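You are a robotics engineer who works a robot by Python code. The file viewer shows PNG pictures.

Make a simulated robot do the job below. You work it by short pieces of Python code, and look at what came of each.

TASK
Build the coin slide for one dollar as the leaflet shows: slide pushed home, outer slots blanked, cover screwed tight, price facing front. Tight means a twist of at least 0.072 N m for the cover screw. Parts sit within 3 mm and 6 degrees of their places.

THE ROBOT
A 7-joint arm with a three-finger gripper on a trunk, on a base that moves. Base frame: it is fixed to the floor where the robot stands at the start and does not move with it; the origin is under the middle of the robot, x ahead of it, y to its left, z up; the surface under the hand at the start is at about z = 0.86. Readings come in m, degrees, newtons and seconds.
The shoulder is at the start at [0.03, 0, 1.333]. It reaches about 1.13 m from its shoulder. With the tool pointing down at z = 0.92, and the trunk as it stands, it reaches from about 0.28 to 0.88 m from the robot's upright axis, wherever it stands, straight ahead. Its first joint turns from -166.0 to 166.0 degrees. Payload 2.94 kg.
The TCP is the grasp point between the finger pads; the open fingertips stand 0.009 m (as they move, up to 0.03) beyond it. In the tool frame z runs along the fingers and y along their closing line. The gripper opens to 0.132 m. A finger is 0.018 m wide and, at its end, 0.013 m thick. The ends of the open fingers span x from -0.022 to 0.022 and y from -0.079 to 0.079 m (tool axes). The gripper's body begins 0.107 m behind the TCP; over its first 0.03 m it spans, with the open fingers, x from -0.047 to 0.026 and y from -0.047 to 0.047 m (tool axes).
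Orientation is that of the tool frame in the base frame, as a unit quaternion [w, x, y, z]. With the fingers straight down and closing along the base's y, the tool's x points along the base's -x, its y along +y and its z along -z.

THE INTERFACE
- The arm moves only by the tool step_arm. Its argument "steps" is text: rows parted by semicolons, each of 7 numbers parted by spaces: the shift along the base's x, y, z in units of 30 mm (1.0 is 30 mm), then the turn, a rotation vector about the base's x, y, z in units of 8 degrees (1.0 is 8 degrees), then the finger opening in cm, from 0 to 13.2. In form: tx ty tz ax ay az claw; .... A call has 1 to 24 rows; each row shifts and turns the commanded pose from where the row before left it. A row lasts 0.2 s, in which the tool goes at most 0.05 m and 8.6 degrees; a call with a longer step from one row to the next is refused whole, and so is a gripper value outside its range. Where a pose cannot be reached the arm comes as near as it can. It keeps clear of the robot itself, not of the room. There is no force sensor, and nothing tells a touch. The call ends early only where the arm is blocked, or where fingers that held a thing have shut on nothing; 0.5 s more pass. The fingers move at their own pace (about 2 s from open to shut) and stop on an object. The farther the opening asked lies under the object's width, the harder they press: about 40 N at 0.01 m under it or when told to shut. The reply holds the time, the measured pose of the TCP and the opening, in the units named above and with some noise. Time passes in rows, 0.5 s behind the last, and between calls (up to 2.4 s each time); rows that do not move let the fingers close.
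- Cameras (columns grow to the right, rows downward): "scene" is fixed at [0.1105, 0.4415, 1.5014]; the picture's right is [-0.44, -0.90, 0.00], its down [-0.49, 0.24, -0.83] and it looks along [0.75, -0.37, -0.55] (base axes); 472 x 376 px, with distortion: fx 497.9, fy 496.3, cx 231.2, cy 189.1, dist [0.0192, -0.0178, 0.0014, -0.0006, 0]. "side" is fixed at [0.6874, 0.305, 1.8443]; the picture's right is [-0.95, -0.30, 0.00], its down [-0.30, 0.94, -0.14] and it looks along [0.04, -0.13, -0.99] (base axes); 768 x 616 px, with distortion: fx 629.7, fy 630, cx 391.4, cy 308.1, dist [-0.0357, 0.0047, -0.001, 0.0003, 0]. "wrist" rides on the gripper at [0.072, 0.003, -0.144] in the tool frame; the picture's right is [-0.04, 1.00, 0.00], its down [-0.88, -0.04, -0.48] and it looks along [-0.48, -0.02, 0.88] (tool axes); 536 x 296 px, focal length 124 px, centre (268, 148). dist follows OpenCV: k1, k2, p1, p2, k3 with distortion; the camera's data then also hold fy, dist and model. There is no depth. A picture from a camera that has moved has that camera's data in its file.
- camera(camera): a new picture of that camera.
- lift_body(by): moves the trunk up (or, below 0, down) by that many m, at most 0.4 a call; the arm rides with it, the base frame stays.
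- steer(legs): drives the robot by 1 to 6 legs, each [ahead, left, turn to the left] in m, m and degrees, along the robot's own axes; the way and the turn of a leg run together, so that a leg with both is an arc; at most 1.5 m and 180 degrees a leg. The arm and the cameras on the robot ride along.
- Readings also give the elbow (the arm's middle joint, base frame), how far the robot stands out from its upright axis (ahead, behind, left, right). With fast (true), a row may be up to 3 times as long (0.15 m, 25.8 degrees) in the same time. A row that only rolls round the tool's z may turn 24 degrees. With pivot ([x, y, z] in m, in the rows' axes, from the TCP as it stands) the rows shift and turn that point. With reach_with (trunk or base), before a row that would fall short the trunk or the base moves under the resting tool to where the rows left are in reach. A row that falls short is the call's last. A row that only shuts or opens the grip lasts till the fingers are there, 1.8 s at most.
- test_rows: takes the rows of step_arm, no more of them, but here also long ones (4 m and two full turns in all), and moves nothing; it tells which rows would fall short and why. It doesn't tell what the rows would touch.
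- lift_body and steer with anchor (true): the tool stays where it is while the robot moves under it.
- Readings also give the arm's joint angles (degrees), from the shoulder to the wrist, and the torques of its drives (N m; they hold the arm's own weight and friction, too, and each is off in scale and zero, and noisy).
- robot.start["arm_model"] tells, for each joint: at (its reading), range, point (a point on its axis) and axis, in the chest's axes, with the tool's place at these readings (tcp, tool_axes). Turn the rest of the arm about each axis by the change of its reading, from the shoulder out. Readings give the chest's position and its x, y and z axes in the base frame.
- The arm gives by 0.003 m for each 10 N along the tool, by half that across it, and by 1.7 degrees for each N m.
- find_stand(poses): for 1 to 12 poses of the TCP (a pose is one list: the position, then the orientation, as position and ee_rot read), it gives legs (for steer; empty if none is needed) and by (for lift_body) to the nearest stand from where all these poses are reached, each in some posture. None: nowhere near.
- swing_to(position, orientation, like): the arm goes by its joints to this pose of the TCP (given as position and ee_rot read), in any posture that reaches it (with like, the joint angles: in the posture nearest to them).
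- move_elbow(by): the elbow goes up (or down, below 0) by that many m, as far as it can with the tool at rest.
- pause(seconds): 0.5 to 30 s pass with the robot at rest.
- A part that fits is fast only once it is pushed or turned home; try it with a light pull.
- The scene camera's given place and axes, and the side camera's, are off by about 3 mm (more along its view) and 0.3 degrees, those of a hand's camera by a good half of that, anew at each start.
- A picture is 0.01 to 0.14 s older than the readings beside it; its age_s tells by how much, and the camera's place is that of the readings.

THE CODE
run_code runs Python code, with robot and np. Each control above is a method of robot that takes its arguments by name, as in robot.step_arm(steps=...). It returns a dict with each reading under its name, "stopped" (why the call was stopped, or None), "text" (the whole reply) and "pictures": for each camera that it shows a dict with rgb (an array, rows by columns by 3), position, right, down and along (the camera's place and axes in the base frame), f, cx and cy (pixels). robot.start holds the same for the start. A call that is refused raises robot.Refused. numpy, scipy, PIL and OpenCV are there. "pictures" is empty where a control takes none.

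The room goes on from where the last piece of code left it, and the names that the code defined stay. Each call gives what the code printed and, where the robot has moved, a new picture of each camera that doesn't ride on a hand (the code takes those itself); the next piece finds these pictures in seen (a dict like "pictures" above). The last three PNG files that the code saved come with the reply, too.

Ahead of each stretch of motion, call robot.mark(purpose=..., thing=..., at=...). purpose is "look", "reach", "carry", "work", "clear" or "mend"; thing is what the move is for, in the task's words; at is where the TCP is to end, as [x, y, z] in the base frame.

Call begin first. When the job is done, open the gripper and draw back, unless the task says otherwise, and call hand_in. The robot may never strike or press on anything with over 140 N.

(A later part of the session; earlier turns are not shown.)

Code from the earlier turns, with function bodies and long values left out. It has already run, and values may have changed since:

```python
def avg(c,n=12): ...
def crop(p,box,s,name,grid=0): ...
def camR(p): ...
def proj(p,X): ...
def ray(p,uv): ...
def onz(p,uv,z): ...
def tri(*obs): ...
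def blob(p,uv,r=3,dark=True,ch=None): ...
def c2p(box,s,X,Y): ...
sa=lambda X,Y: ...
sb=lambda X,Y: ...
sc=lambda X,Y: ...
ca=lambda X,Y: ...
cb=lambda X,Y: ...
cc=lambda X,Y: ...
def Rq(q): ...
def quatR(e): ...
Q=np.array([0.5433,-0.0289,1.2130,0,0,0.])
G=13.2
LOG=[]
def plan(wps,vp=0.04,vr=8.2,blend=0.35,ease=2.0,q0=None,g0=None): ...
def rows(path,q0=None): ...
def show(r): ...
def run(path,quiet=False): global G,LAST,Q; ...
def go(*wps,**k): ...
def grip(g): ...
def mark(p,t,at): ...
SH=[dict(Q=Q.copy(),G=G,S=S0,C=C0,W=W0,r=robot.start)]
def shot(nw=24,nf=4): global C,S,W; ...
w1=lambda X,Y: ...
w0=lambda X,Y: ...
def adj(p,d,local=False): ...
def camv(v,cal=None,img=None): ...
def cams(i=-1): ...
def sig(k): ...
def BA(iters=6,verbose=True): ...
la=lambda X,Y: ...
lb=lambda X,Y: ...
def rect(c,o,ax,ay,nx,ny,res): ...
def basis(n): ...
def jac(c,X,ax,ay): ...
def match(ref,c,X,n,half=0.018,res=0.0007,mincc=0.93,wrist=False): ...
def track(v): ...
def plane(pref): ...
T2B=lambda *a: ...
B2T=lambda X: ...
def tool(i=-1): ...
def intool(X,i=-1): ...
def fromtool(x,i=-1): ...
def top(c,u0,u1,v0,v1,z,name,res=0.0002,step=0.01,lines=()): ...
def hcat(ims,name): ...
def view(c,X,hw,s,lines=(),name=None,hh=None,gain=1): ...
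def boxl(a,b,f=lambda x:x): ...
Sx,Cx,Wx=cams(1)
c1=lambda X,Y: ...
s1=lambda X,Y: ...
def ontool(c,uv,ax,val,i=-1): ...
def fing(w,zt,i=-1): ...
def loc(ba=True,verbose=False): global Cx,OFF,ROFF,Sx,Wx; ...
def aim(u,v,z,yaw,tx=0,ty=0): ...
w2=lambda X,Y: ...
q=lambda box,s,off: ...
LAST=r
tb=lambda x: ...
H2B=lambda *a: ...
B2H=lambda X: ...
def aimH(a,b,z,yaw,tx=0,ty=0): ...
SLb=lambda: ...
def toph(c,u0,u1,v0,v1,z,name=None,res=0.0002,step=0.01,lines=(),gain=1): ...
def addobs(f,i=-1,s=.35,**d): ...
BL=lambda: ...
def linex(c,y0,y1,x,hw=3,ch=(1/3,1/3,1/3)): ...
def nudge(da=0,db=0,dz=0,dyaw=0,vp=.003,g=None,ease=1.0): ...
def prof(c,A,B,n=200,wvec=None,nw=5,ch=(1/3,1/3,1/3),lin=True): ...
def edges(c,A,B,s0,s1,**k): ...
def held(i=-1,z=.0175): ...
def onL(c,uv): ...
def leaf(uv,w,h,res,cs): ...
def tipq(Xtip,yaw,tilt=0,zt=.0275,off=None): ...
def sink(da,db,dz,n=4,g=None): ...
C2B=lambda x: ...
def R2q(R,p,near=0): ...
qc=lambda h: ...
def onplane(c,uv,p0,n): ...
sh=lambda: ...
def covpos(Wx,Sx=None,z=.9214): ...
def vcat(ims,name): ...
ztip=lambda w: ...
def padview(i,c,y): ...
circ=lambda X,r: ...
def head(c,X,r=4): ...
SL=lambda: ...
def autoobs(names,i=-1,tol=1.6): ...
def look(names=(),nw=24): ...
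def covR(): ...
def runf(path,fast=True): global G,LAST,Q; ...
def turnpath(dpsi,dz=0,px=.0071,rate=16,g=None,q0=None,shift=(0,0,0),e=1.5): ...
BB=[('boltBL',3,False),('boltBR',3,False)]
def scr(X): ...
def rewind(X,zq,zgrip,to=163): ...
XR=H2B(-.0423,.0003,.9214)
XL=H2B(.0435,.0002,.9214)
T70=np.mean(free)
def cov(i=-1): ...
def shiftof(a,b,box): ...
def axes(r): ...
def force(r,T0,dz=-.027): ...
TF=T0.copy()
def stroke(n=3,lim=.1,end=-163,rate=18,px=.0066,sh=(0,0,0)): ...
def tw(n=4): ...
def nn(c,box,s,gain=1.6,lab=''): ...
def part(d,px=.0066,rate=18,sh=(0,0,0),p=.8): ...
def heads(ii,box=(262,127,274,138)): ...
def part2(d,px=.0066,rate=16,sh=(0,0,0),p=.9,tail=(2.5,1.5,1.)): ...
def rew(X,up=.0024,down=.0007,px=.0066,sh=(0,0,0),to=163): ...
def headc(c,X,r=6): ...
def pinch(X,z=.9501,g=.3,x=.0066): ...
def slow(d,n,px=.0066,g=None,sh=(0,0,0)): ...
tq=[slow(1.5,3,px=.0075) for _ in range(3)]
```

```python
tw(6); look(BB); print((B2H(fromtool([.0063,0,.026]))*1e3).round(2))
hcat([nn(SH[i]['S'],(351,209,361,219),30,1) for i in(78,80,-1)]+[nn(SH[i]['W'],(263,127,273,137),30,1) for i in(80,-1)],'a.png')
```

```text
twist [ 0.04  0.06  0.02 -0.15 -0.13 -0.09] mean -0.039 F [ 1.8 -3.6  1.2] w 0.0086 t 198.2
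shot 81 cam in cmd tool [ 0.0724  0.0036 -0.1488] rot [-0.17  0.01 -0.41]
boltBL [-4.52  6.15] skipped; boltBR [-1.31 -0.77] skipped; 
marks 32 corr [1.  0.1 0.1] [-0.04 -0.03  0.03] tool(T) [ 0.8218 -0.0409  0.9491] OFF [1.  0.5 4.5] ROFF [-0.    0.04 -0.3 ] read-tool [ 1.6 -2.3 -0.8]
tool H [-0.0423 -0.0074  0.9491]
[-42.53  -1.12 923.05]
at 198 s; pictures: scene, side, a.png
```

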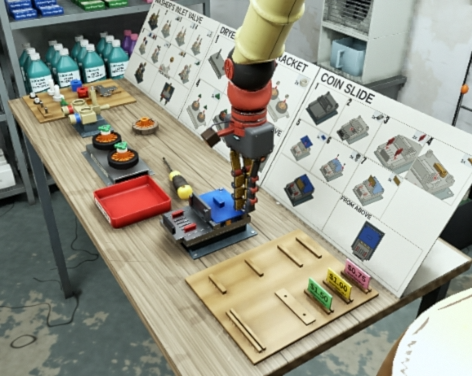

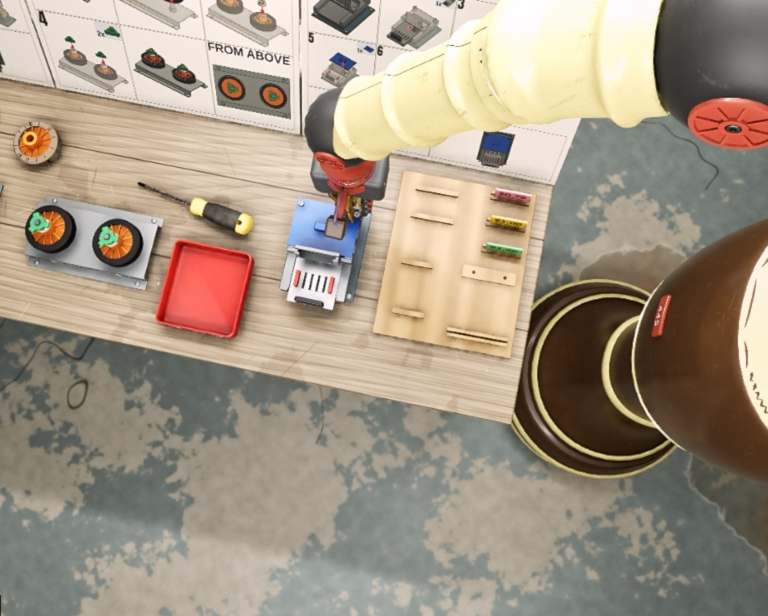

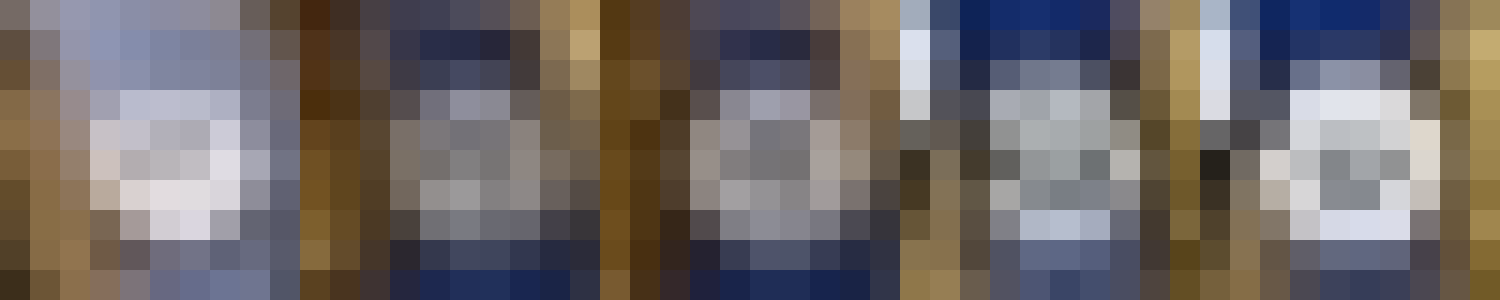

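```python
P=turnpath(-8,0,rate=4.1,px=.0076,e=.5); t=P[-1][0].copy(); t[2]+=.002
mark('work','cover screw',t)
run(P+[(t,1.6),(t,1.6)])
OFF=np.array([.001,.0005,.003])
tgt=tipq(XL+[0,0,.0045],163,0,[.0066,0,.0275]); print(tgt)
def hop(tgt,h,rate=21,g=None,N=None):
    q0=Q.copy(); N=N or int(np.ceil(abs(tgt[3]-q0[3])/rate))+3; P=[]
    def ramp(t,a,b,e):
        tt=np.linspace(a,b,400); s=np.cumsum(np.clip(np.minimum(tt-a,b-tt)/e,0,1)); return np.interp(t,tt,s/s[-1])
    for i in range(1,N+1):
        u=q0+(tgt-q0)*ramp(i,1.5,N-2,3); u[3]=q0[3]+(tgt[3]-q0[3])*ramp(i,.5,N-1,1.5); u[2]+=h*(ramp(i,0,3.5,1.5)-ramp(i,N-4.5,N,2)); P.append((u,G if g is None else g))
    return P
P=hop(tgt,.018)
for u,g in P: print((B2H(u[:3]+OFF)*1e3).round(1),round(u[3],1))
mark('reach','cover screw',tgt); runf(P)
look(BB); print('screw in tool',intool(XL+[0,0,.004])*1e3); cov()
hcat([view(Cx,XL+[0,0,.005],22,12,gain=1.2),view(Sx,H2B(0,0,.92),44,8,gain=1),view(Wx,XL+[0,0,.005],16,17,gain=1.2)],'b.png')
```

```text
t 199.8 stop None Q [  0.8189   0.0547   0.9466 -89.5      0.       0.    ] dpos mm [0.8 0.9 3.5] drot [-0.4  -0.08  0.07] w 0.0162
   J [2.3, 39.6, 30.9, 75.2, -0.5, 33.9, 87.7] T [-0.23, -33.5, -22.98, -6.89, 0.11, -0.4, -0.27] chest [0.1565, 0.0825, 1.3334]
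[  0.8982   0.0732   0.9504 163.       0.      -0.    ]
[-43.3  -7.3 952.6] -87.8
[-43.   -7.3 960.9] -74.6
[-40.1  -6.9 967. ] -55.2
[-34.4  -6.2 968. ] -35.7
[-26.2  -5.2 968.4] -16.3
[-17.7  -4.1 968.8] 3.1
[ -9.2  -3.1 969.2] 22.5
[ -0.7  -2.  969.6] 42.0
[  7.8  -0.9 970. ] 61.4
[ 16.3   0.1 970.4] 80.8
[ 24.8   1.2 970.8] 100.2
[ 31.8   2.1 970.7] 119.7
[ 36.1   2.6 967.3] 139.1
[ 37.4   2.8 960.6] 156.8
[ 37.4   2.8 955.2] 163.0
[ 37.4   2.8 953.4] 163.0
t 203.4 stop None Q [  0.8982   0.0732   0.9504 163.       0.       0.    ] dpos mm [0.2 2.5 3. ] drot [-0.06  0.36 -0.49] w 0.0162
   J [0.6, 49.8, 24.6, 61.9, -0.1, 43.6, -163.1] T [0.02, -36.61, -24.81, -8.74, 0.09, -0.24, -0.17] chest [0.1587, 0.0819, 1.3316]
shot 82 cam in cmd tool [ 0.0726  0.0024 -0.1476] rot [-0.01  0.42 -0.43]
boltBL [-0.1  -0.12] ; boltBR [0.15 2.12] skipped; 
marks 23 corr [-0.3  0.9  0. ] [-0.07  0.01  0.05] tool(T) [ 0.9008 -0.0307  0.9538] OFF [0.  1.4 3.4] ROFF [-0.11  0.22 -0.31] read-tool [ 0.2  1.1 -0.4]
tool H [0.0366 0.0038 0.9538]
screw in tool [ 7.8785  0.4385 28.4233]
-1 W back [array([-9.47]), array([-11.61,  -5.53])] W left [array([47.65, 52.63]), array([51.8])] S left [array([51.56]), array([51.71])]
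box (198, 166) 12
box (285, 165) 8
box (252, 114) 17
at 203 s; pictures: scene, side, b.png
```

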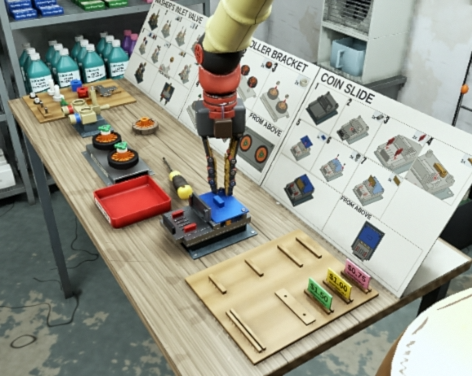

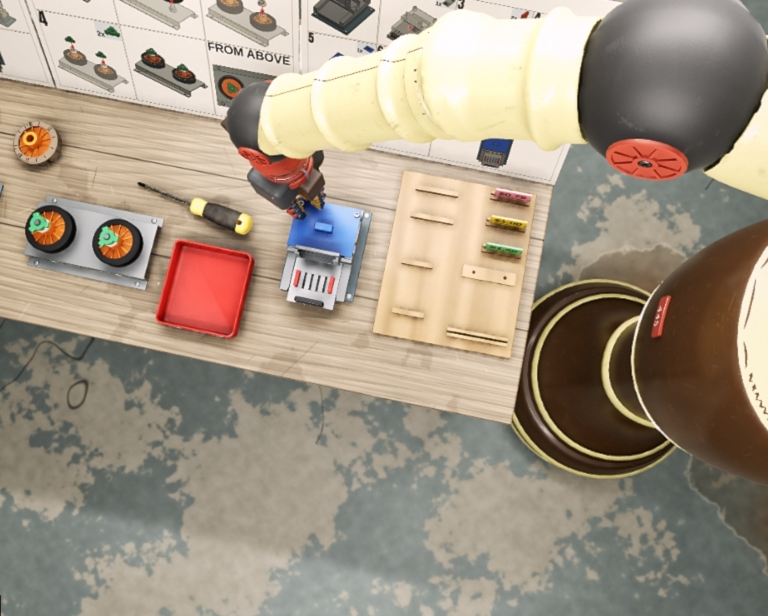

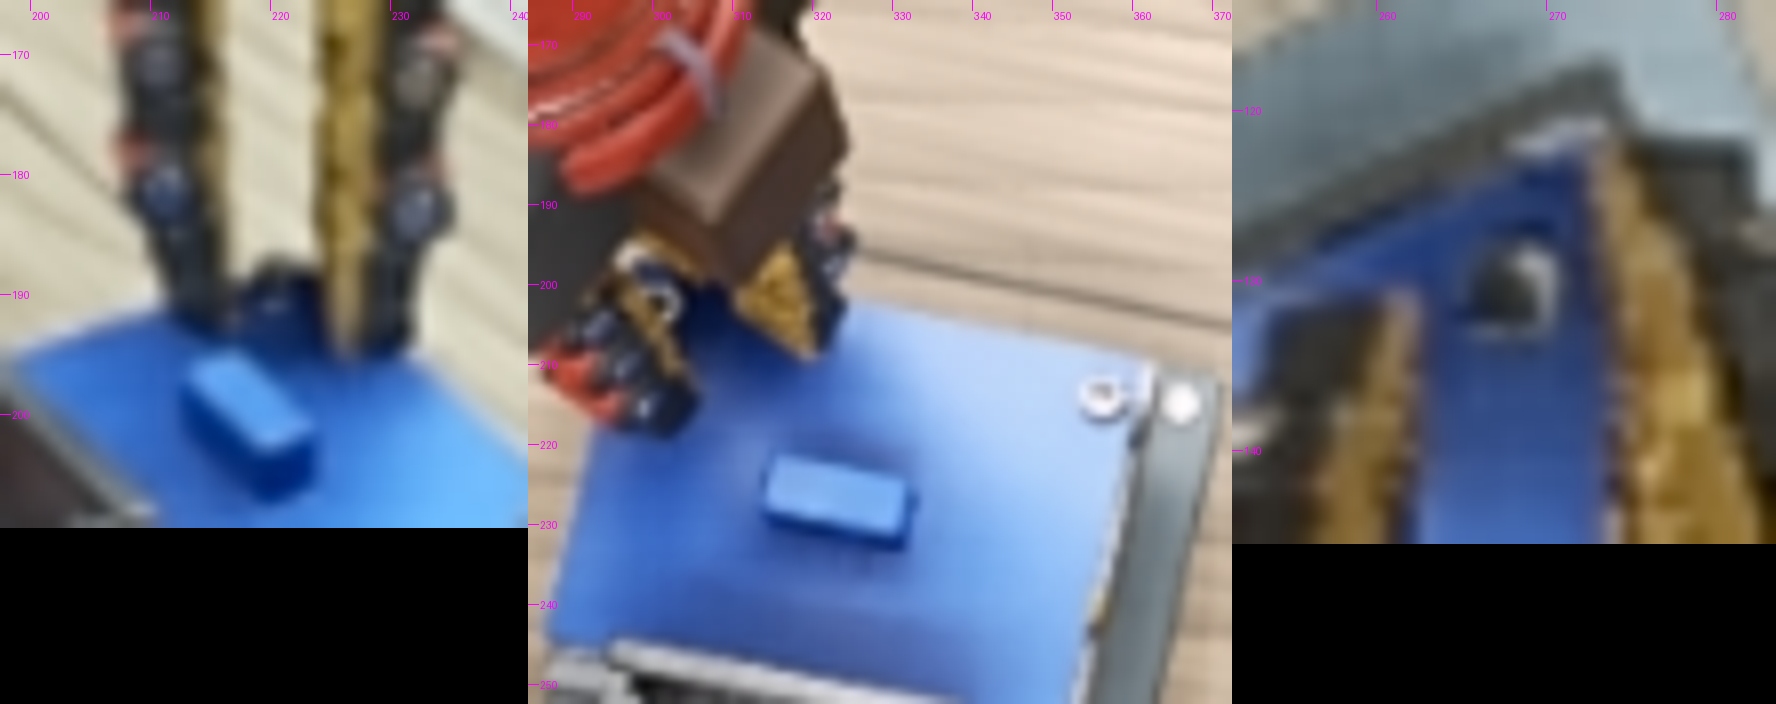

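```python
TF=np.array(LAST['joint torques'])
def full(px=.0067,sh=(0,0,0)):
    d=-163-Q[3]; runf(turnpath(d,d/360*.8,rate=19,px=px,shift=sh)); print('twist',round(LAST['joint torques'][6]-T70,3),'F',force(LAST,TF).round(1))
def rew(X,zup=.9522,zend=.9515,px=.0067,to=163):
    # heights from the measured pose, corrected for the load on the hand
    F=force(LAST,TF); z=LAST['position'][2]+.0005-F[2]*.0005
    t=Q.copy(); t[2]+=zup-z
    P=turnpath(to-Q[3],0,rate=21,px=px,q0=t,g=1.6); P[-1][0][2]-=zup-zend; P[-2][0][2]-=(zup-zend)/2
    mark('reach','cover screw',P[-1][0])
    run([(t,1.6),(t,1.6)]); runf(P); print(force(LAST,TF).round(1))
    look(BB); print('screw in tool',intool(X+[0,0,.004])*1e3)
    return hcat([view(Cx,X+[0,0,.005],22,12,gain=1.5),view(Wx,X+[0,0,.005],16,17,gain=1.4)],'b.png')
if pinch(XL,z=.9507,g=.3):
    full(); look(BB); print((B2H(fromtool([.0063,0,.026]))*1e3).round(2))
    if LAST['gripper_width']>.008: rew(XL)
```

```text
t 204.4 stop None Q [  0.8993   0.0723   0.9473 163.       0.       0.    ] dpos mm [-0.1  2.2  3.9] drot [-0.06  0.36 -0.49] w 0.0088
   J [0.7, 50.2, 24.6, 61.6, -0.1, 43.5, -163.1] T [0.15, -37.92, -24.34, -7.93, -0.09, 0.07, -0.18] chest [0.1592, 0.0819, 1.3316]
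[ 1.2  0.7 -0.9]
t 208.7 stop None Q [   0.8993    0.0684    0.9465 -163.        0.        0.    ] dpos mm [-0.9  1.7  2.9] drot [-0.21  0.66 -0.56] w 0.0088
   J [1.0, 51.2, 22.9, 62.4, -0.1, 43.7, 162.7] T [1.38, -40.92, -25.42, -11.99, -0.16, -1.06, -0.19] chest [0.1587, 0.0822, 1.3316]
twist 0.002 F [-2.8  1.4 -2.6]
shot 83 cam in cmd tool [ 0.0742  0.0005 -0.1464] rot [-0.19  0.76 -0.58]
boltBL [ 0.23 -0.06] ; boltBR [ 0.91 -0.03] skipped; 
marks 30 corr [ 0.3 -1.7  0.8] [ 0.01 -0.06 -0.01] tool(T) [ 0.9016 -0.0353  0.9499] OFF [0.3 1.7 3.4] ROFF [-0.09  0.51 -0.52] read-tool [-1.1 -0.  -0.5]
tool H [ 0.0374 -0.0009  0.9499]
[ 43.35   0.27 923.87]
t 209.6 stop None Q [   0.8993    0.0684    0.9475 -163.        0.        0.    ] dpos mm [ 1.  -0.   3.9] drot [ 0.08  0.24 -0.32] w 0.0158
   J [1.1, 50.8, 22.9, 62.8, 0.1, 43.2, 162.3] T [-0.85, -37.63, -24.82, -8.49, 0.01, -0.26, -0.2] chest [0.1589, 0.0817, 1.3316]
t 213.4 stop None Q [  0.8993   0.0723   0.9468 163.       0.       0.    ] dpos mm [1.2 0.2 3.7] drot [ 0.26  0.19 -0.14] w 0.0158
   J [0.8, 50.6, 23.8, 62.2, 0.3, 43.3, -163.8] T [-0.19, -36.81, -24.6, -8.84, 0.11, -0.18, -0.18] chest [0.1587, 0.0816, 1.3316]
[ 0.2 -0.2 -0.3]
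shot 84 cam in cmd tool [ 0.0727  0.0027 -0.1486] rot [ 0.16  0.24 -0.14]
boltBL [ 0.01 -0.16] ; boltBR [0.47 0.46] ; 
marks 21 corr [-0.1 -0.  -0.4] [ 0.02 -0.04 -0.08] tool(T) [ 0.9024 -0.0326  0.9506] OFF [0.8 0.6 3.8] ROFF [ 0.16 -0.01 -0.15] read-tool [ 0.5 -0.5 -0.1]
tool H [0.0382 0.0019 0.9506]
screw in tool [ 5.6083 -0.4594 25.2462]
box (198, 166) 12
box (251, 116) 17
at 213 s; pictures: scene, side, b.png
```

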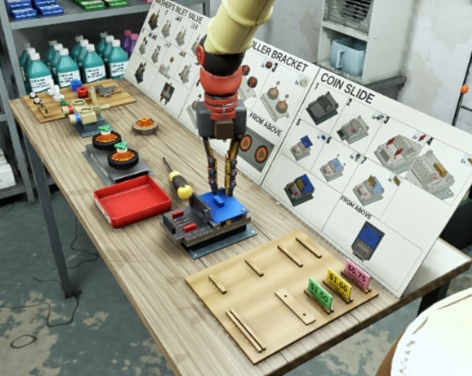

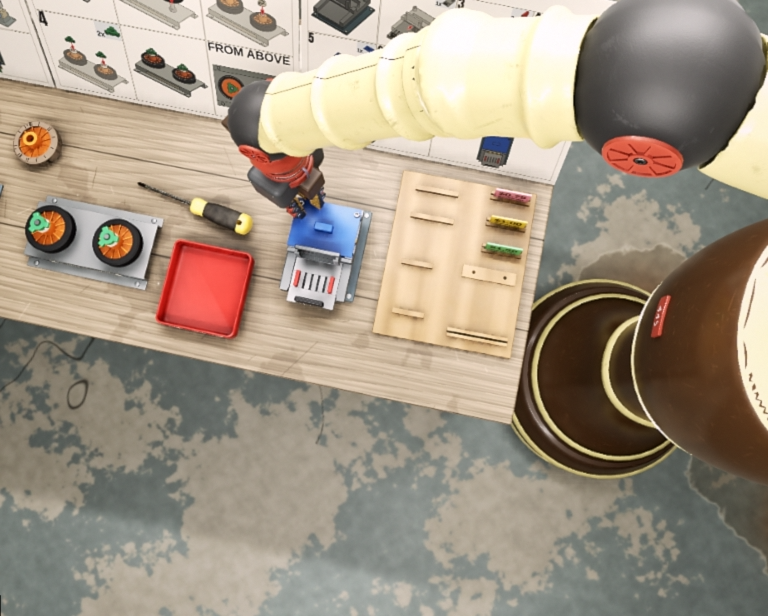

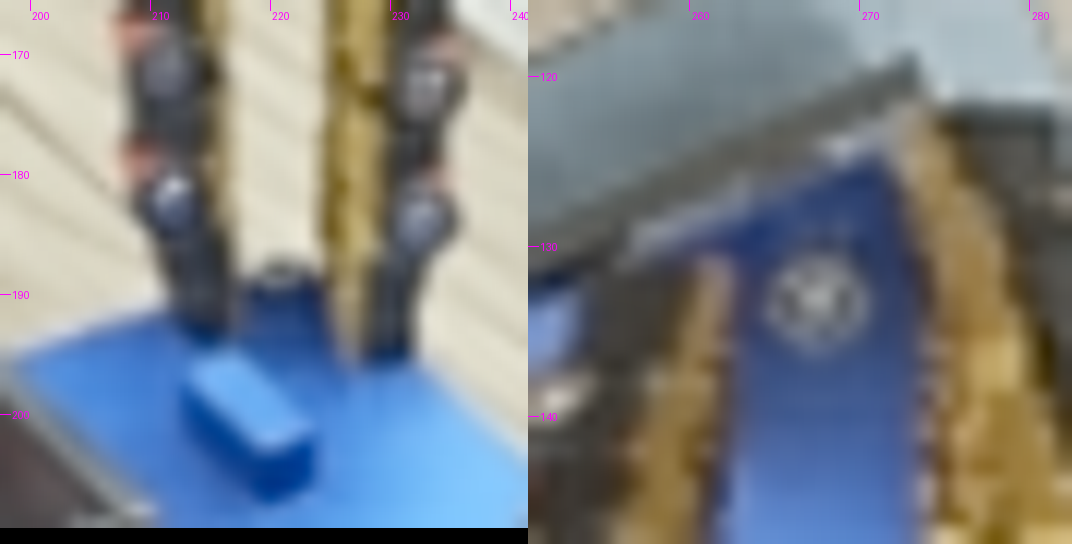

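```python
TF=np.mean([l[2]['joint torques'] for l in LOG[-2:]]+[TF],0)
if pinch(XL,z=.9505,g=.3):
    full(sh=(-.0005,0,0)); look(BB); print((B2H(fromtool([.0063,0,.026]))*1e3).round(2))
    if LAST['gripper_width']>.008: rew(XL)
```

```text
t 214.7 stop None Q [  0.8984   0.073    0.9467 163.       0.       0.    ] dpos mm [1.6 0.1 4. ] drot [ 0.28  0.31 -0.49] w 0.0087
   J [0.8, 50.5, 23.9, 62.3, 0.3, 43.3, -163.6] T [-0.31, -37.67, -24.73, -8.71, 0.02, -0.46, -0.18] chest [0.1588, 0.0818, 1.3316]
[-0.7  0.2  0.4]
t 218.9 stop None Q [   0.8979    0.0691    0.9459 -163.        0.        0.    ] dpos mm [0.4 2.5 4.4] drot [ 0.1   0.13 -0.67] w 0.0087
   J [1.1, 50.2, 24.5, 61.9, 0.1, 43.1, 162.4] T [-0.41, -37.27, -25.6, -9.67, -0.03, -0.41, -0.27] chest [0.1587, 0.0818, 1.3316]
twist -0.078 F [-0.7  0.4 -0.8]
shot 85 cam in cmd tool [ 0.0724  0.0039 -0.1492] rot [-0.01  0.28 -0.43]
boltBL [ 0.36 -0.05] ; boltBR [0.97 0.65] skipped; 
marks 28 corr [ 0.7  0.8 -0.5] [ 0.04 -0.09 -0.  ] tool(T) [ 0.9011 -0.0355  0.9502] OFF [1.2 0.8 4.2] ROFF [ 0.12 -0.   -0.36] read-tool [-0.8  1.7  0.1]
tool H [ 0.037  -0.001   0.9502]
[ 43.15   0.18 924.18]
t 219.8 stop None Q [   0.8979    0.0691    0.9469 -163.        0.        0.    ] dpos mm [0.8 0.6 4.6] drot [-0.03  0.23 -0.67] w 0.0159
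   J [1.1, 50.1, 24.5, 61.9, 0.1, 43.3, 162.4] T [-0.1, -37.29, -24.47, -8.45, 0.1, -0.32, -0.21] chest [0.1588, 0.0817, 1.3316]
t 223.7 stop None Q [  0.8979   0.073    0.9462 163.       0.       0.    ] dpos mm [1.9 0.  5.6] drot [-0.29  0.39 -0.49] w 0.0159
   J [0.7, 51.0, 22.9, 62.7, -0.1, 43.5, -163.1] T [-0.28, -37.18, -22.68, -9.67, -0.02, -0.27, -0.19] chest [0.1586, 0.0818, 1.3316]
[-0.2  0.4  0.6]
shot 86 cam in cmd tool [ 0.0747  0.0028 -0.1493] rot [-0.08  0.5  -0.47]
boltBL [ 0.13 -0.14] ; boltBR [0.13 1.12] skipped; 
marks 23 corr [-0.1  0.9  0.5] [-0.02  0.    0.03] tool(T) [ 0.9023 -0.0321  0.9519] OFF [1.9 0.4 5.7] ROFF [-0.12  0.29 -0.37] read-tool [-0.1 -0.4 -0.1]
tool H [0.038  0.0024 0.9519]
screw in tool [ 5.9832 -0.2448 26.4777]
box (198, 166) 12
box (251, 116) 17
at 224 s; pictures: scene, side, b.png
```

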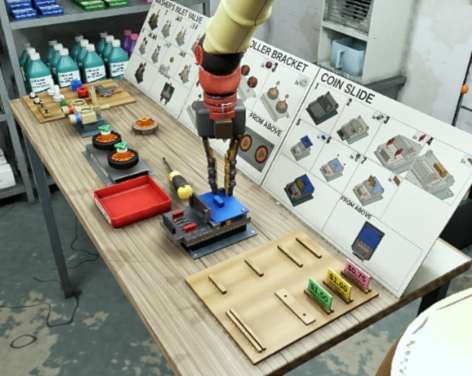

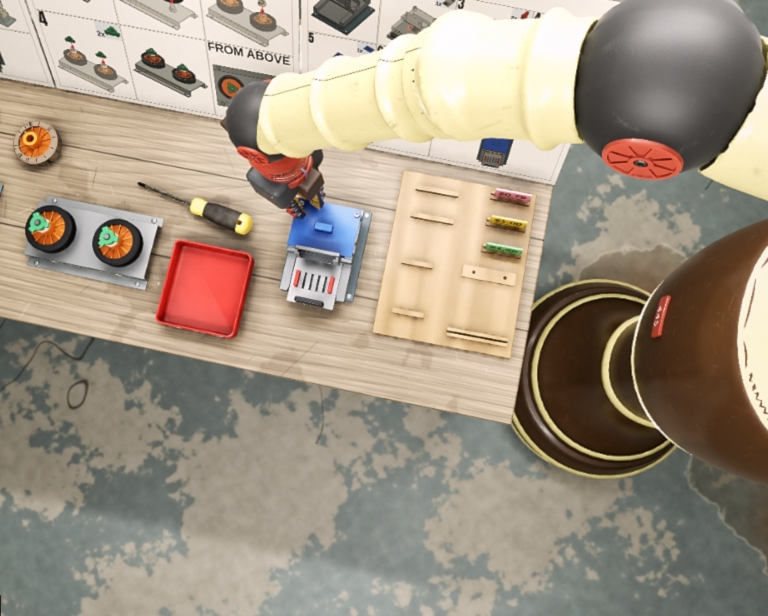

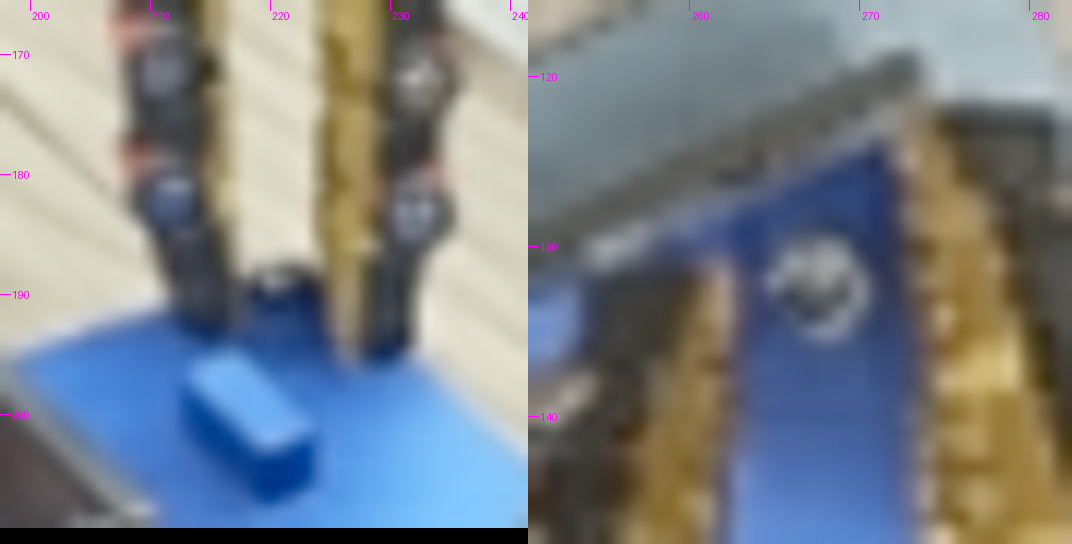

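```python
def topL(i):
    a=SH[i]['C']['rgbf'][183:191,220:222]; y=(a[...,0]-a[...,2]).mean(1); l=a.mean((1,2)); return l.round(0)
for i in(82,84,86): print(i,topL(i))
if pinch(XL,z=.9498,g=.3):
    part(200,px=.0067,rate=19,sh=(-.0003,0,-.0002)); look(BB); print((B2H(fromtool([.0063,0,.026]))*1e3).round(2))
    e=intool(XL+[0,0,.004]); print(e*1e3)
    if LAST['gripper_width']>.008 and abs(e[0]-.0066)<.0012:
        part(126,px=.0067,rate=19,sh=(-.0002,0,-.0001)); look(BB); print((B2H(fromtool([.0063,0,.026]))*1e3).round(2)); print(intool(XL+[0,0,.004])*1e3)
hcat([view(Cx,XL+[0,0,.005],22,12,gain=1.5),view(Wx,XL+[0,0,.005],16,17,gain=1.4)],'b.png')
```

```text
82 [202. 203. 199. 185. 111.  55.  35.  38.]
84 [202. 203. 199. 194. 136.  74.  76.  39.]
86 [202. 202. 198. 196. 161.  95.  92.  44.]
t 224.9 stop None Q [  0.8974   0.0733   0.9441 163.       0.       0.    ] dpos mm [1.1 0.3 4.7] drot [ 0.39  0.29 -0.61] w 0.0088
   J [0.8, 50.9, 23.0, 62.9, 0.4, 43.0, -163.5] T [0.02, -37.13, -24.02, -8.32, 0.06, -0.36, -0.19] chest [0.1586, 0.0818, 1.3316]
[-0.4  0.2  1.2]
t 227.7 stop None Q [  0.9088   0.0673   0.9435 -37.       0.       0.    ] dpos mm [ 3.2 -1.1  4.7] drot [ 0.14 -0.29 -0.7 ] w 0.0088
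   J [1.3, 52.1, 22.6, 60.8, 0.3, 43.8, 36.4] T [-2.46, -35.93, -22.13, -6.21, 0.33, 0.93, -0.31] chest [0.1596, 0.0814, 1.3316]
twist -0.118 F [ 3.9 -1.8  0.3]
shot 87 cam in cmd tool [ 0.0703  0.0045 -0.1494] rot [ 0.   -0.38 -0.85]
boltBL [3.54 2.  ] skipped; boltBR [-0.72 -2.73] skipped; 
marks 15 corr [-0.2  0.2  0.7] [0.12 0.   0.17] tool(T) [ 0.9126 -0.0391  0.9492] OFF [2.1 0.3 5.7] ROFF [ 0.22 -0.19 -0.6 ] read-tool [ 1.1 -1.4 -1. ]
tool H [ 0.0484 -0.0046  0.9492]
[ 43.95  -0.12 923.17]
[ 6.8462 -0.0682 23.7738]
t 229.8 stop None Q [   0.8969    0.0694    0.9431 -163.        0.        0.    ] dpos mm [ 1.7 -0.5  5. ] drot [-0.26  0.19 -0.67] w 0.0088
   J [0.9, 50.6, 23.9, 62.3, -0.3, 43.0, 163.0] T [-1.1, -34.48, -22.9, -8.03, 0.32, -0.47, -0.25] chest [0.1586, 0.0822, 1.3321]
twist -0.058 F [-0.9 -1.2  4. ]
shot 88 cam in cmd tool [ 0.0743  0.0022 -0.151 ] rot [-0.21  0.18 -0.82]
boltBL [ 0.21 -0.01] ; boltBR [0.91 0.43] skipped; 
marks 29 corr [ 0.1 -1.4 -0.8] [0.02 0.05 0.11] tool(T) [ 0.9007 -0.0354  0.949 ] OFF [1.8 0.6 5.9] ROFF [-0.1   0.04 -0.64] read-tool [-0.  -1.  -0.9]
tool H [ 0.0365 -0.0009  0.949 ]
[ 42.65   0.16 922.97]
[ 7.1439  0.1167 23.5735]
box (198, 166) 12
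box (251, 116) 17
at 230 s; pictures: scene, side, b.png
```

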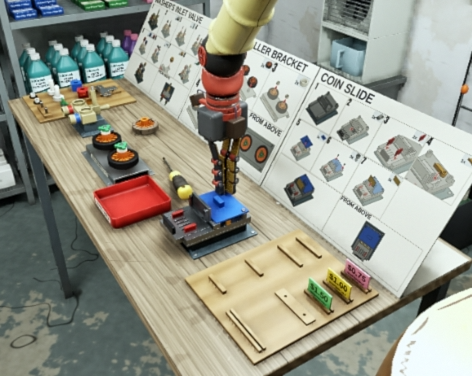

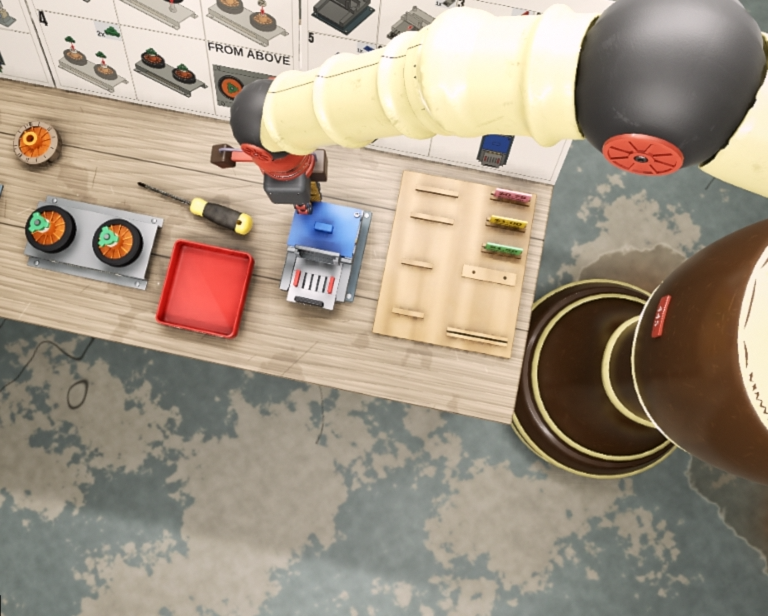

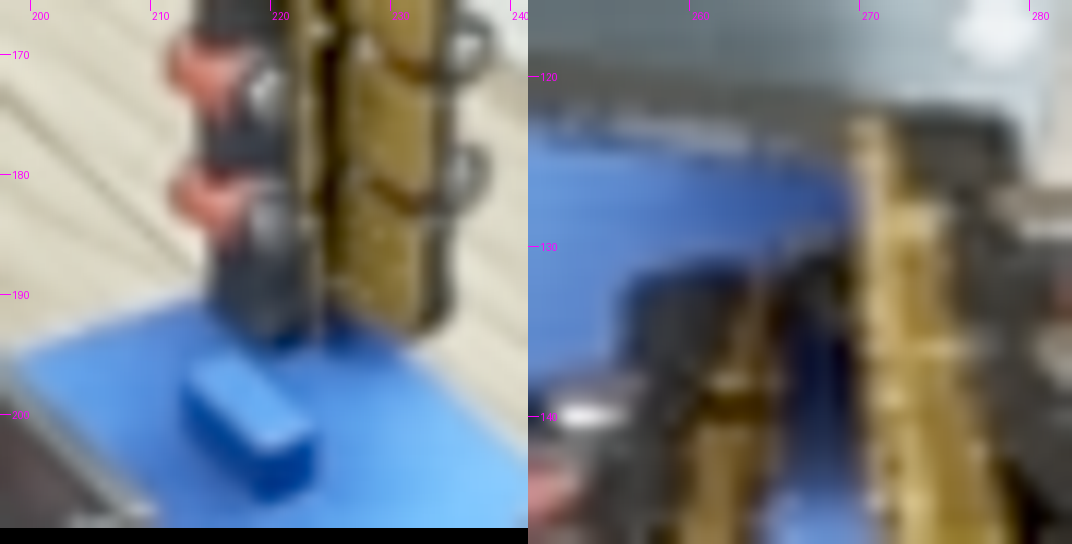

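```python
rew(XL,zup=.9516,zend=.9512); print(topL(-1))
```

```text
t 230.9 stop None Q [   0.8969    0.0694    0.9481 -163.        0.        0.    ] dpos mm [0.8 1.  3.6] drot [-0.24  0.08 -0.2 ] w 0.0155
   J [0.9, 50.0, 24.0, 62.7, -0.3, 43.1, 162.7] T [-1.19, -37.39, -24.32, -8.16, 0.09, -0.4, -0.16] chest [0.1592, 0.0812, 1.3332]
t 234.8 stop None Q [  0.8969   0.0733   0.9477 163.       0.       0.    ] dpos mm [ 1.8 -0.2  4.2] drot [-0.19  0.26 -0.36] w 0.0155
   J [0.7, 50.0, 24.5, 62.0, -0.3, 43.4, -163.0] T [-0.84, -37.61, -24.36, -8.37, 0.01, -0.38, -0.15] chest [0.1591, 0.0813, 1.3332]
[-0.5  0.   0.7]
shot 89 cam in cmd tool [ 0.0742  0.0032 -0.1494] rot [-0.2   0.42 -0.42]
boltBL [-0.15 -0.14] ; boltBR [0.63 1.43] skipped; 
marks 23 corr [-0.2  0.7 -0.9] [ 0.01 -0.03  0.02] tool(T) [ 0.9008 -0.0324  0.952 ] OFF [ 1.6 -0.4  4.3] ROFF [-0.21  0.18 -0.32] read-tool [ 0.3  0.2 -0.1]
tool H [0.0366 0.0021 0.952 ]
screw in tool [ 7.14   -1.1461 26.5353]
box (198, 166) 12
box (250, 115) 17
[202. 203. 199. 198. 173.  93.  49.  20.]
at 235 s; pictures: scene, side, b.png
```

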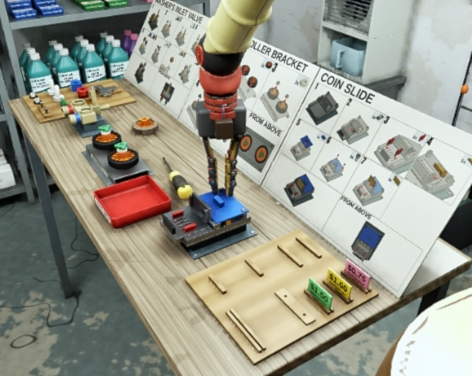

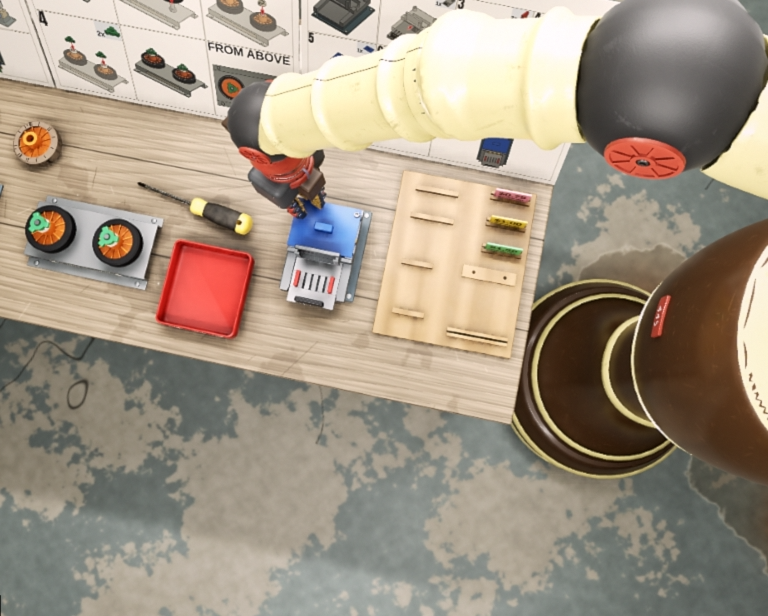

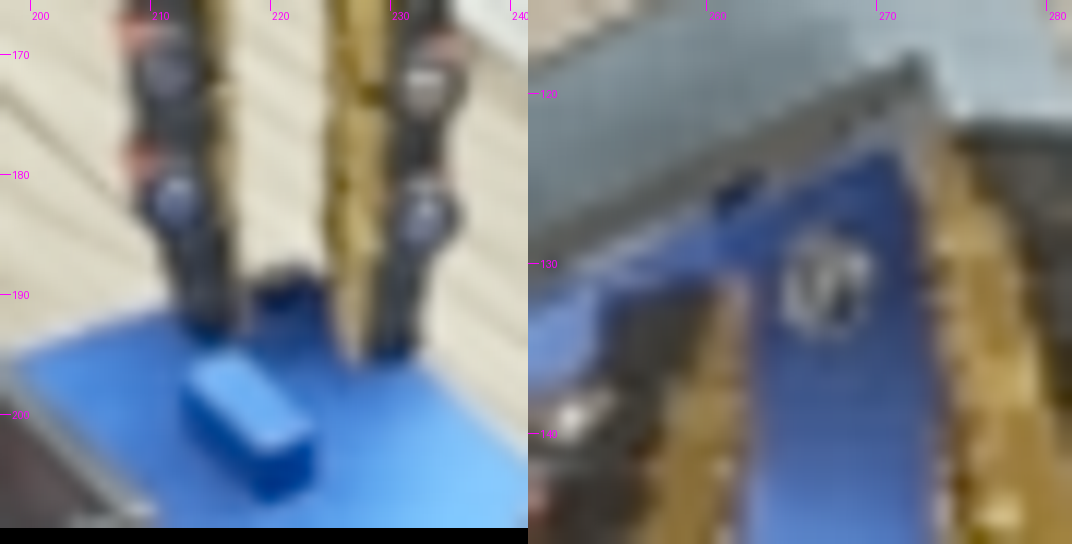

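```python
def chk(X):
    look(BB); e=intool(X+[0,0,.003])*1e3; print('>>> yaw',Q[3],'screw in tool',e.round(2),'w',LAST['gripper_width']); return e
if pinch(XL,z=.9494,g=0,x=.0066):
    part(90,rate=19,sh=(0,0,-.0002)); e0=chk(XL)
    if LAST['gripper_width']>.008 and e0[0]<7.8:
        part(45,rate=15,px=.0064); e1=chk(XL)
hcat([view(Cx,XL+[0,0,.005],22,12,gain=1.5),view(camv(len(SH)-2),XL+[0,0,.005],16,17,gain=1.4),view(Wx,XL+[0,0,.005],16,17,gain=1.4)],'b.png')
```

```text
t 236.3 stop None Q [  0.8977   0.0741   0.9451 163.       0.       0.    ] dpos mm [ 1.3 -0.9  4. ] drot [ 0.15  0.21 -0.61] w 0.009
   J [0.8, 50.2, 24.5, 61.8, 0.3, 43.1, -163.4] T [-1.82, -38.01, -24.9, -8.61, 0.35, -0.24, -0.22] chest [0.1592, 0.0809, 1.3332]
[-0.  -1.6 -0.5]
t 237.9 stop None Q [ 0.9059  0.0785  0.9447 73.      0.      0.    ] dpos mm [ 1.9 -0.5  4.4] drot [ 0.05  0.32 -0.41] w 0.009
   J [0.4, 51.5, 23.8, 60.2, 0.1, 44.3, -73.1] T [-0.7, -37.53, -24.2, -8.04, 0.31, 0.09, -0.21] chest [0.1596, 0.0811, 1.3332]
twist -0.018 F [ 1.1 -1.  -0.5]
shot 90 cam in cmd tool [ 0.0719  0.0019 -0.1492] rot [ 0.14  0.06 -0.27]
boltBL [-0.08  0.13] ; boltBR [-0.11  0.21] ; 
marks 49 corr [ 0.4 -0.2 -0.2] [-0.02  0.1   0.01] tool(T) [ 0.91   -0.0286  0.9492] OFF [ 1.2 -0.7  4.4] ROFF [-0.09  0.19 -0.18] read-tool [ 0.7  0.2 -0.1]
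tool H [0.0457 0.006  0.9492]
>>> yaw 73.0 screw in tool [ 6.13 -0.28 24.77] w 0.009
t 239.1 stop None Q [ 0.9097  0.0754  0.9446 28.      0.      0.    ] dpos mm [ 1.3 -1.5  2.8] drot [-0.11 -0.03 -0.57] w 0.009
   J [0.6, 51.8, 23.7, 59.7, 0.0, 44.3, -27.9] T [-1.24, -36.85, -23.2, -6.88, 0.46, 1.03, -0.16] chest [0.1586, 0.0817, 1.3323]
twist 0.032 F [ 4.3 -1.8 -1.8]
shot 91 cam in cmd tool [ 0.072   0.0031 -0.1478] rot [ 0.02 -0.17 -0.61]
boltBL [ 0.13 -0.19] ; boltBR [0.01 0.  ] ; 
marks 31 corr [1.  0.2 1.2] [-0.05  0.08  0.12] tool(T) [ 0.9133 -0.0319  0.949 ] OFF [ 1.  -0.5  4.4] ROFF [-0.15  0.08 -0.42] read-tool [ 0.3 -1.  -1.6]
tool H [0.049  0.0027 0.949 ]
>>> yaw 28.0 screw in tool [ 6.   -0.25 24.65] w 0.009
box (198, 166) 12
box (251, 116) 17
box (251, 116) 17
at 239 s; pictures: scene, side, b.png
```

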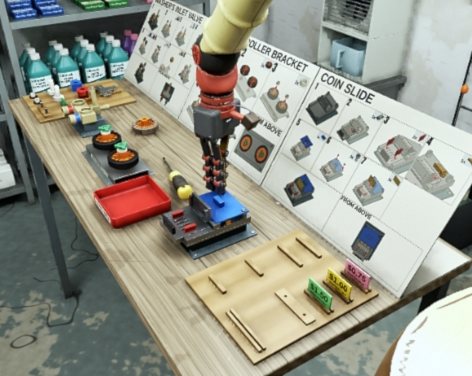

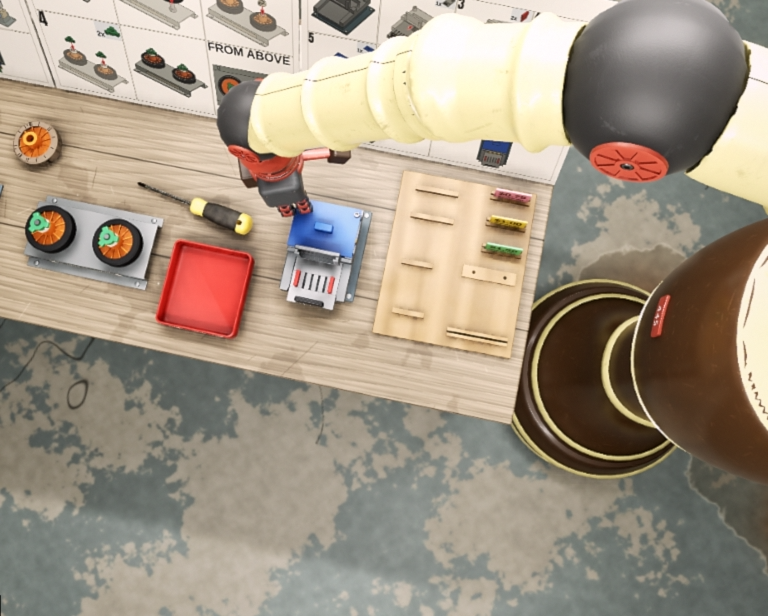

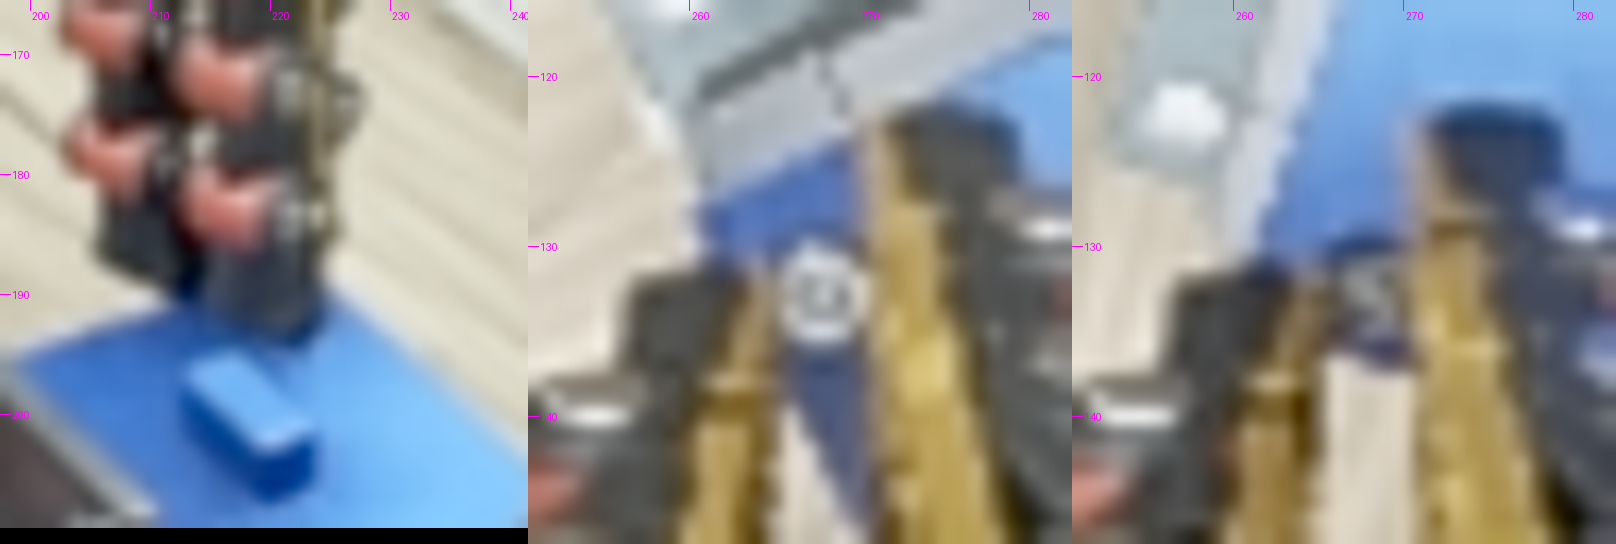

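```python
part(45,rate=15,px=.0068,sh=(.0015,-.0006,-.0002)); e1=chk(XL)
hcat([view(Cx,XL+[0,0,.005],22,12,gain=1.5),view(Sx,XL,22,12,gain=1.2),view(Wx,XL+[0,0,.005],16,17,gain=1.2)],'b.png')
```

```text
t 240.2 stop None Q [  0.9117   0.0696   0.9443 -17.       0.       0.    ] dpos mm [-0.1  0.2  4.7] drot [ 0.    0.   -0.36] w 0.009
   J [1.0, 52.2, 23.5, 59.2, 0.2, 44.7, 16.2] T [-1.62, -35.71, -24.01, -8.54, 0.4, -0.59, -0.09] chest [0.1573, 0.0819, 1.3315]
twist 0.102 F [-1.3 -1.6  2.5]
shot 92 cam in cmd tool [ 0.0731  0.0042 -0.1491] rot [ 0.02 -0.12 -0.35]
boltBL [-4.14 -1.81] skipped; boltBR [ 4.64 -1.05] skipped; 
marks 15 corr [-0.2 -0.9  0.3] [ 0.06 -0.04  0.21] tool(T) [ 0.9126 -0.0364  0.9492] OFF [-1.1  0.7  4.8] ROFF [ 0.1   0.05 -0.07] read-tool [ 1.  -0.5 -0.2]
tool H [ 0.0484 -0.0018  0.9492]
>>> yaw -17.0 screw in tool [ 5.28 -0.14 24.77] w 0.009
box (198, 166) 12
box (279, 182) 12
box (251, 117) 17
at 240 s; pictures: scene, side, b.png
```

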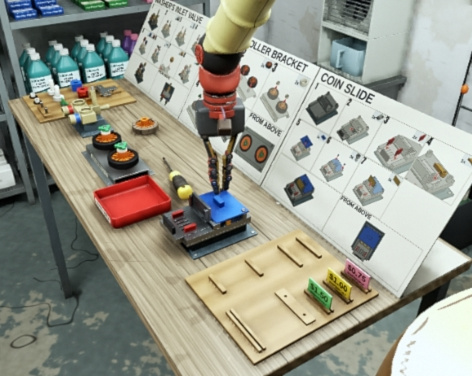

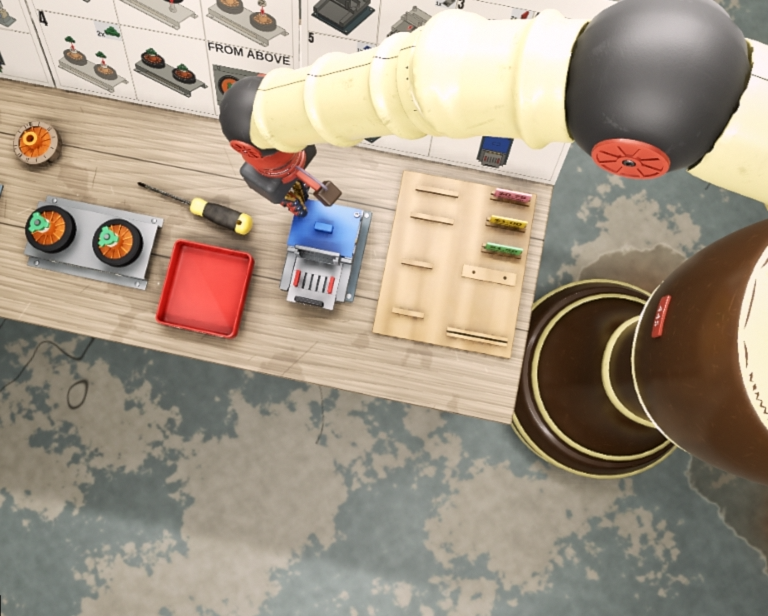

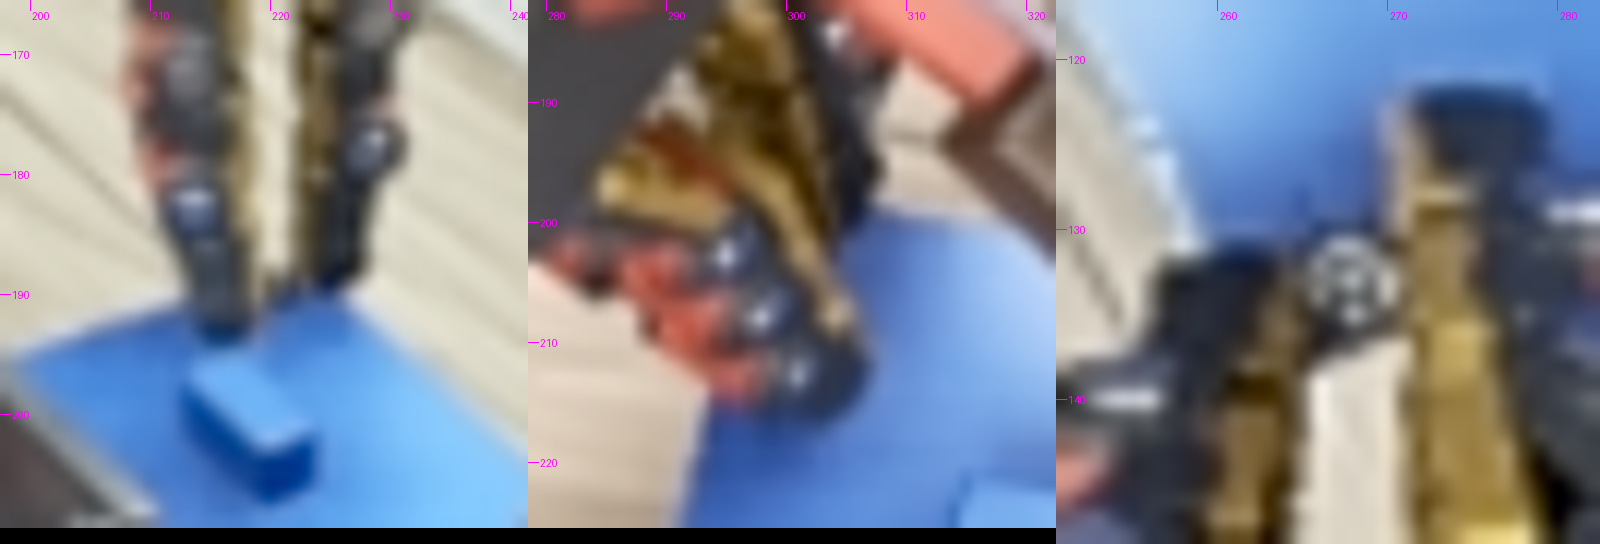

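```python
slow(25,6,px=.0066,sh=(.0005,-.0006,0)); e1=chk(XL)
hcat([view(Cx,XL+[0,0,.005],22,12,gain=1.5),view(Sx,XL,22,12,gain=1.2),view(Wx,XL+[0,0,.005],16,17,gain=1.2)],'b.png'); heads([90,91,92,-1])
```

```text
t 241.7 stop None Q [  0.9108   0.0665   0.9443 -42.       0.       0.    ] dpos mm [0.6 1.6 4.3] drot [ 0.07 -0.15 -0.45] w 0.009
   J [1.3, 52.1, 23.6, 59.3, 0.2, 44.6, 41.1] T [-0.48, -38.16, -26.12, -10.28, 0.14, -1.11, -0.22] chest [0.1574, 0.0823, 1.3314]
twist -0.028 F [-3.  -0.2  0.2]
shot 93 cam in cmd tool [ 0.0738  0.0033 -0.1504] rot [-0.    0.01 -0.6 ]
boltBL [2.18 1.54] skipped; boltBR [-2.45 -2.52] skipped; 
marks 17 corr [ 1.4 -0.5 -0.7] [-0.    0.04  0.24] tool(T) [ 0.912  -0.0391  0.9493] OFF [-0.5  1.   4.9] ROFF [ 0.11  0.22 -0.29] read-tool [ 1.1  0.6 -0.7]
tool H [ 0.0478 -0.0046  0.9493]
>>> yaw -42.0 screw in tool [ 6.33 -0.05 24.91] w 0.009
box (198, 166) 12
box (279, 182) 12
box (251, 116) 17
at 242 s; pictures: scene, side, b.png, a.png
```

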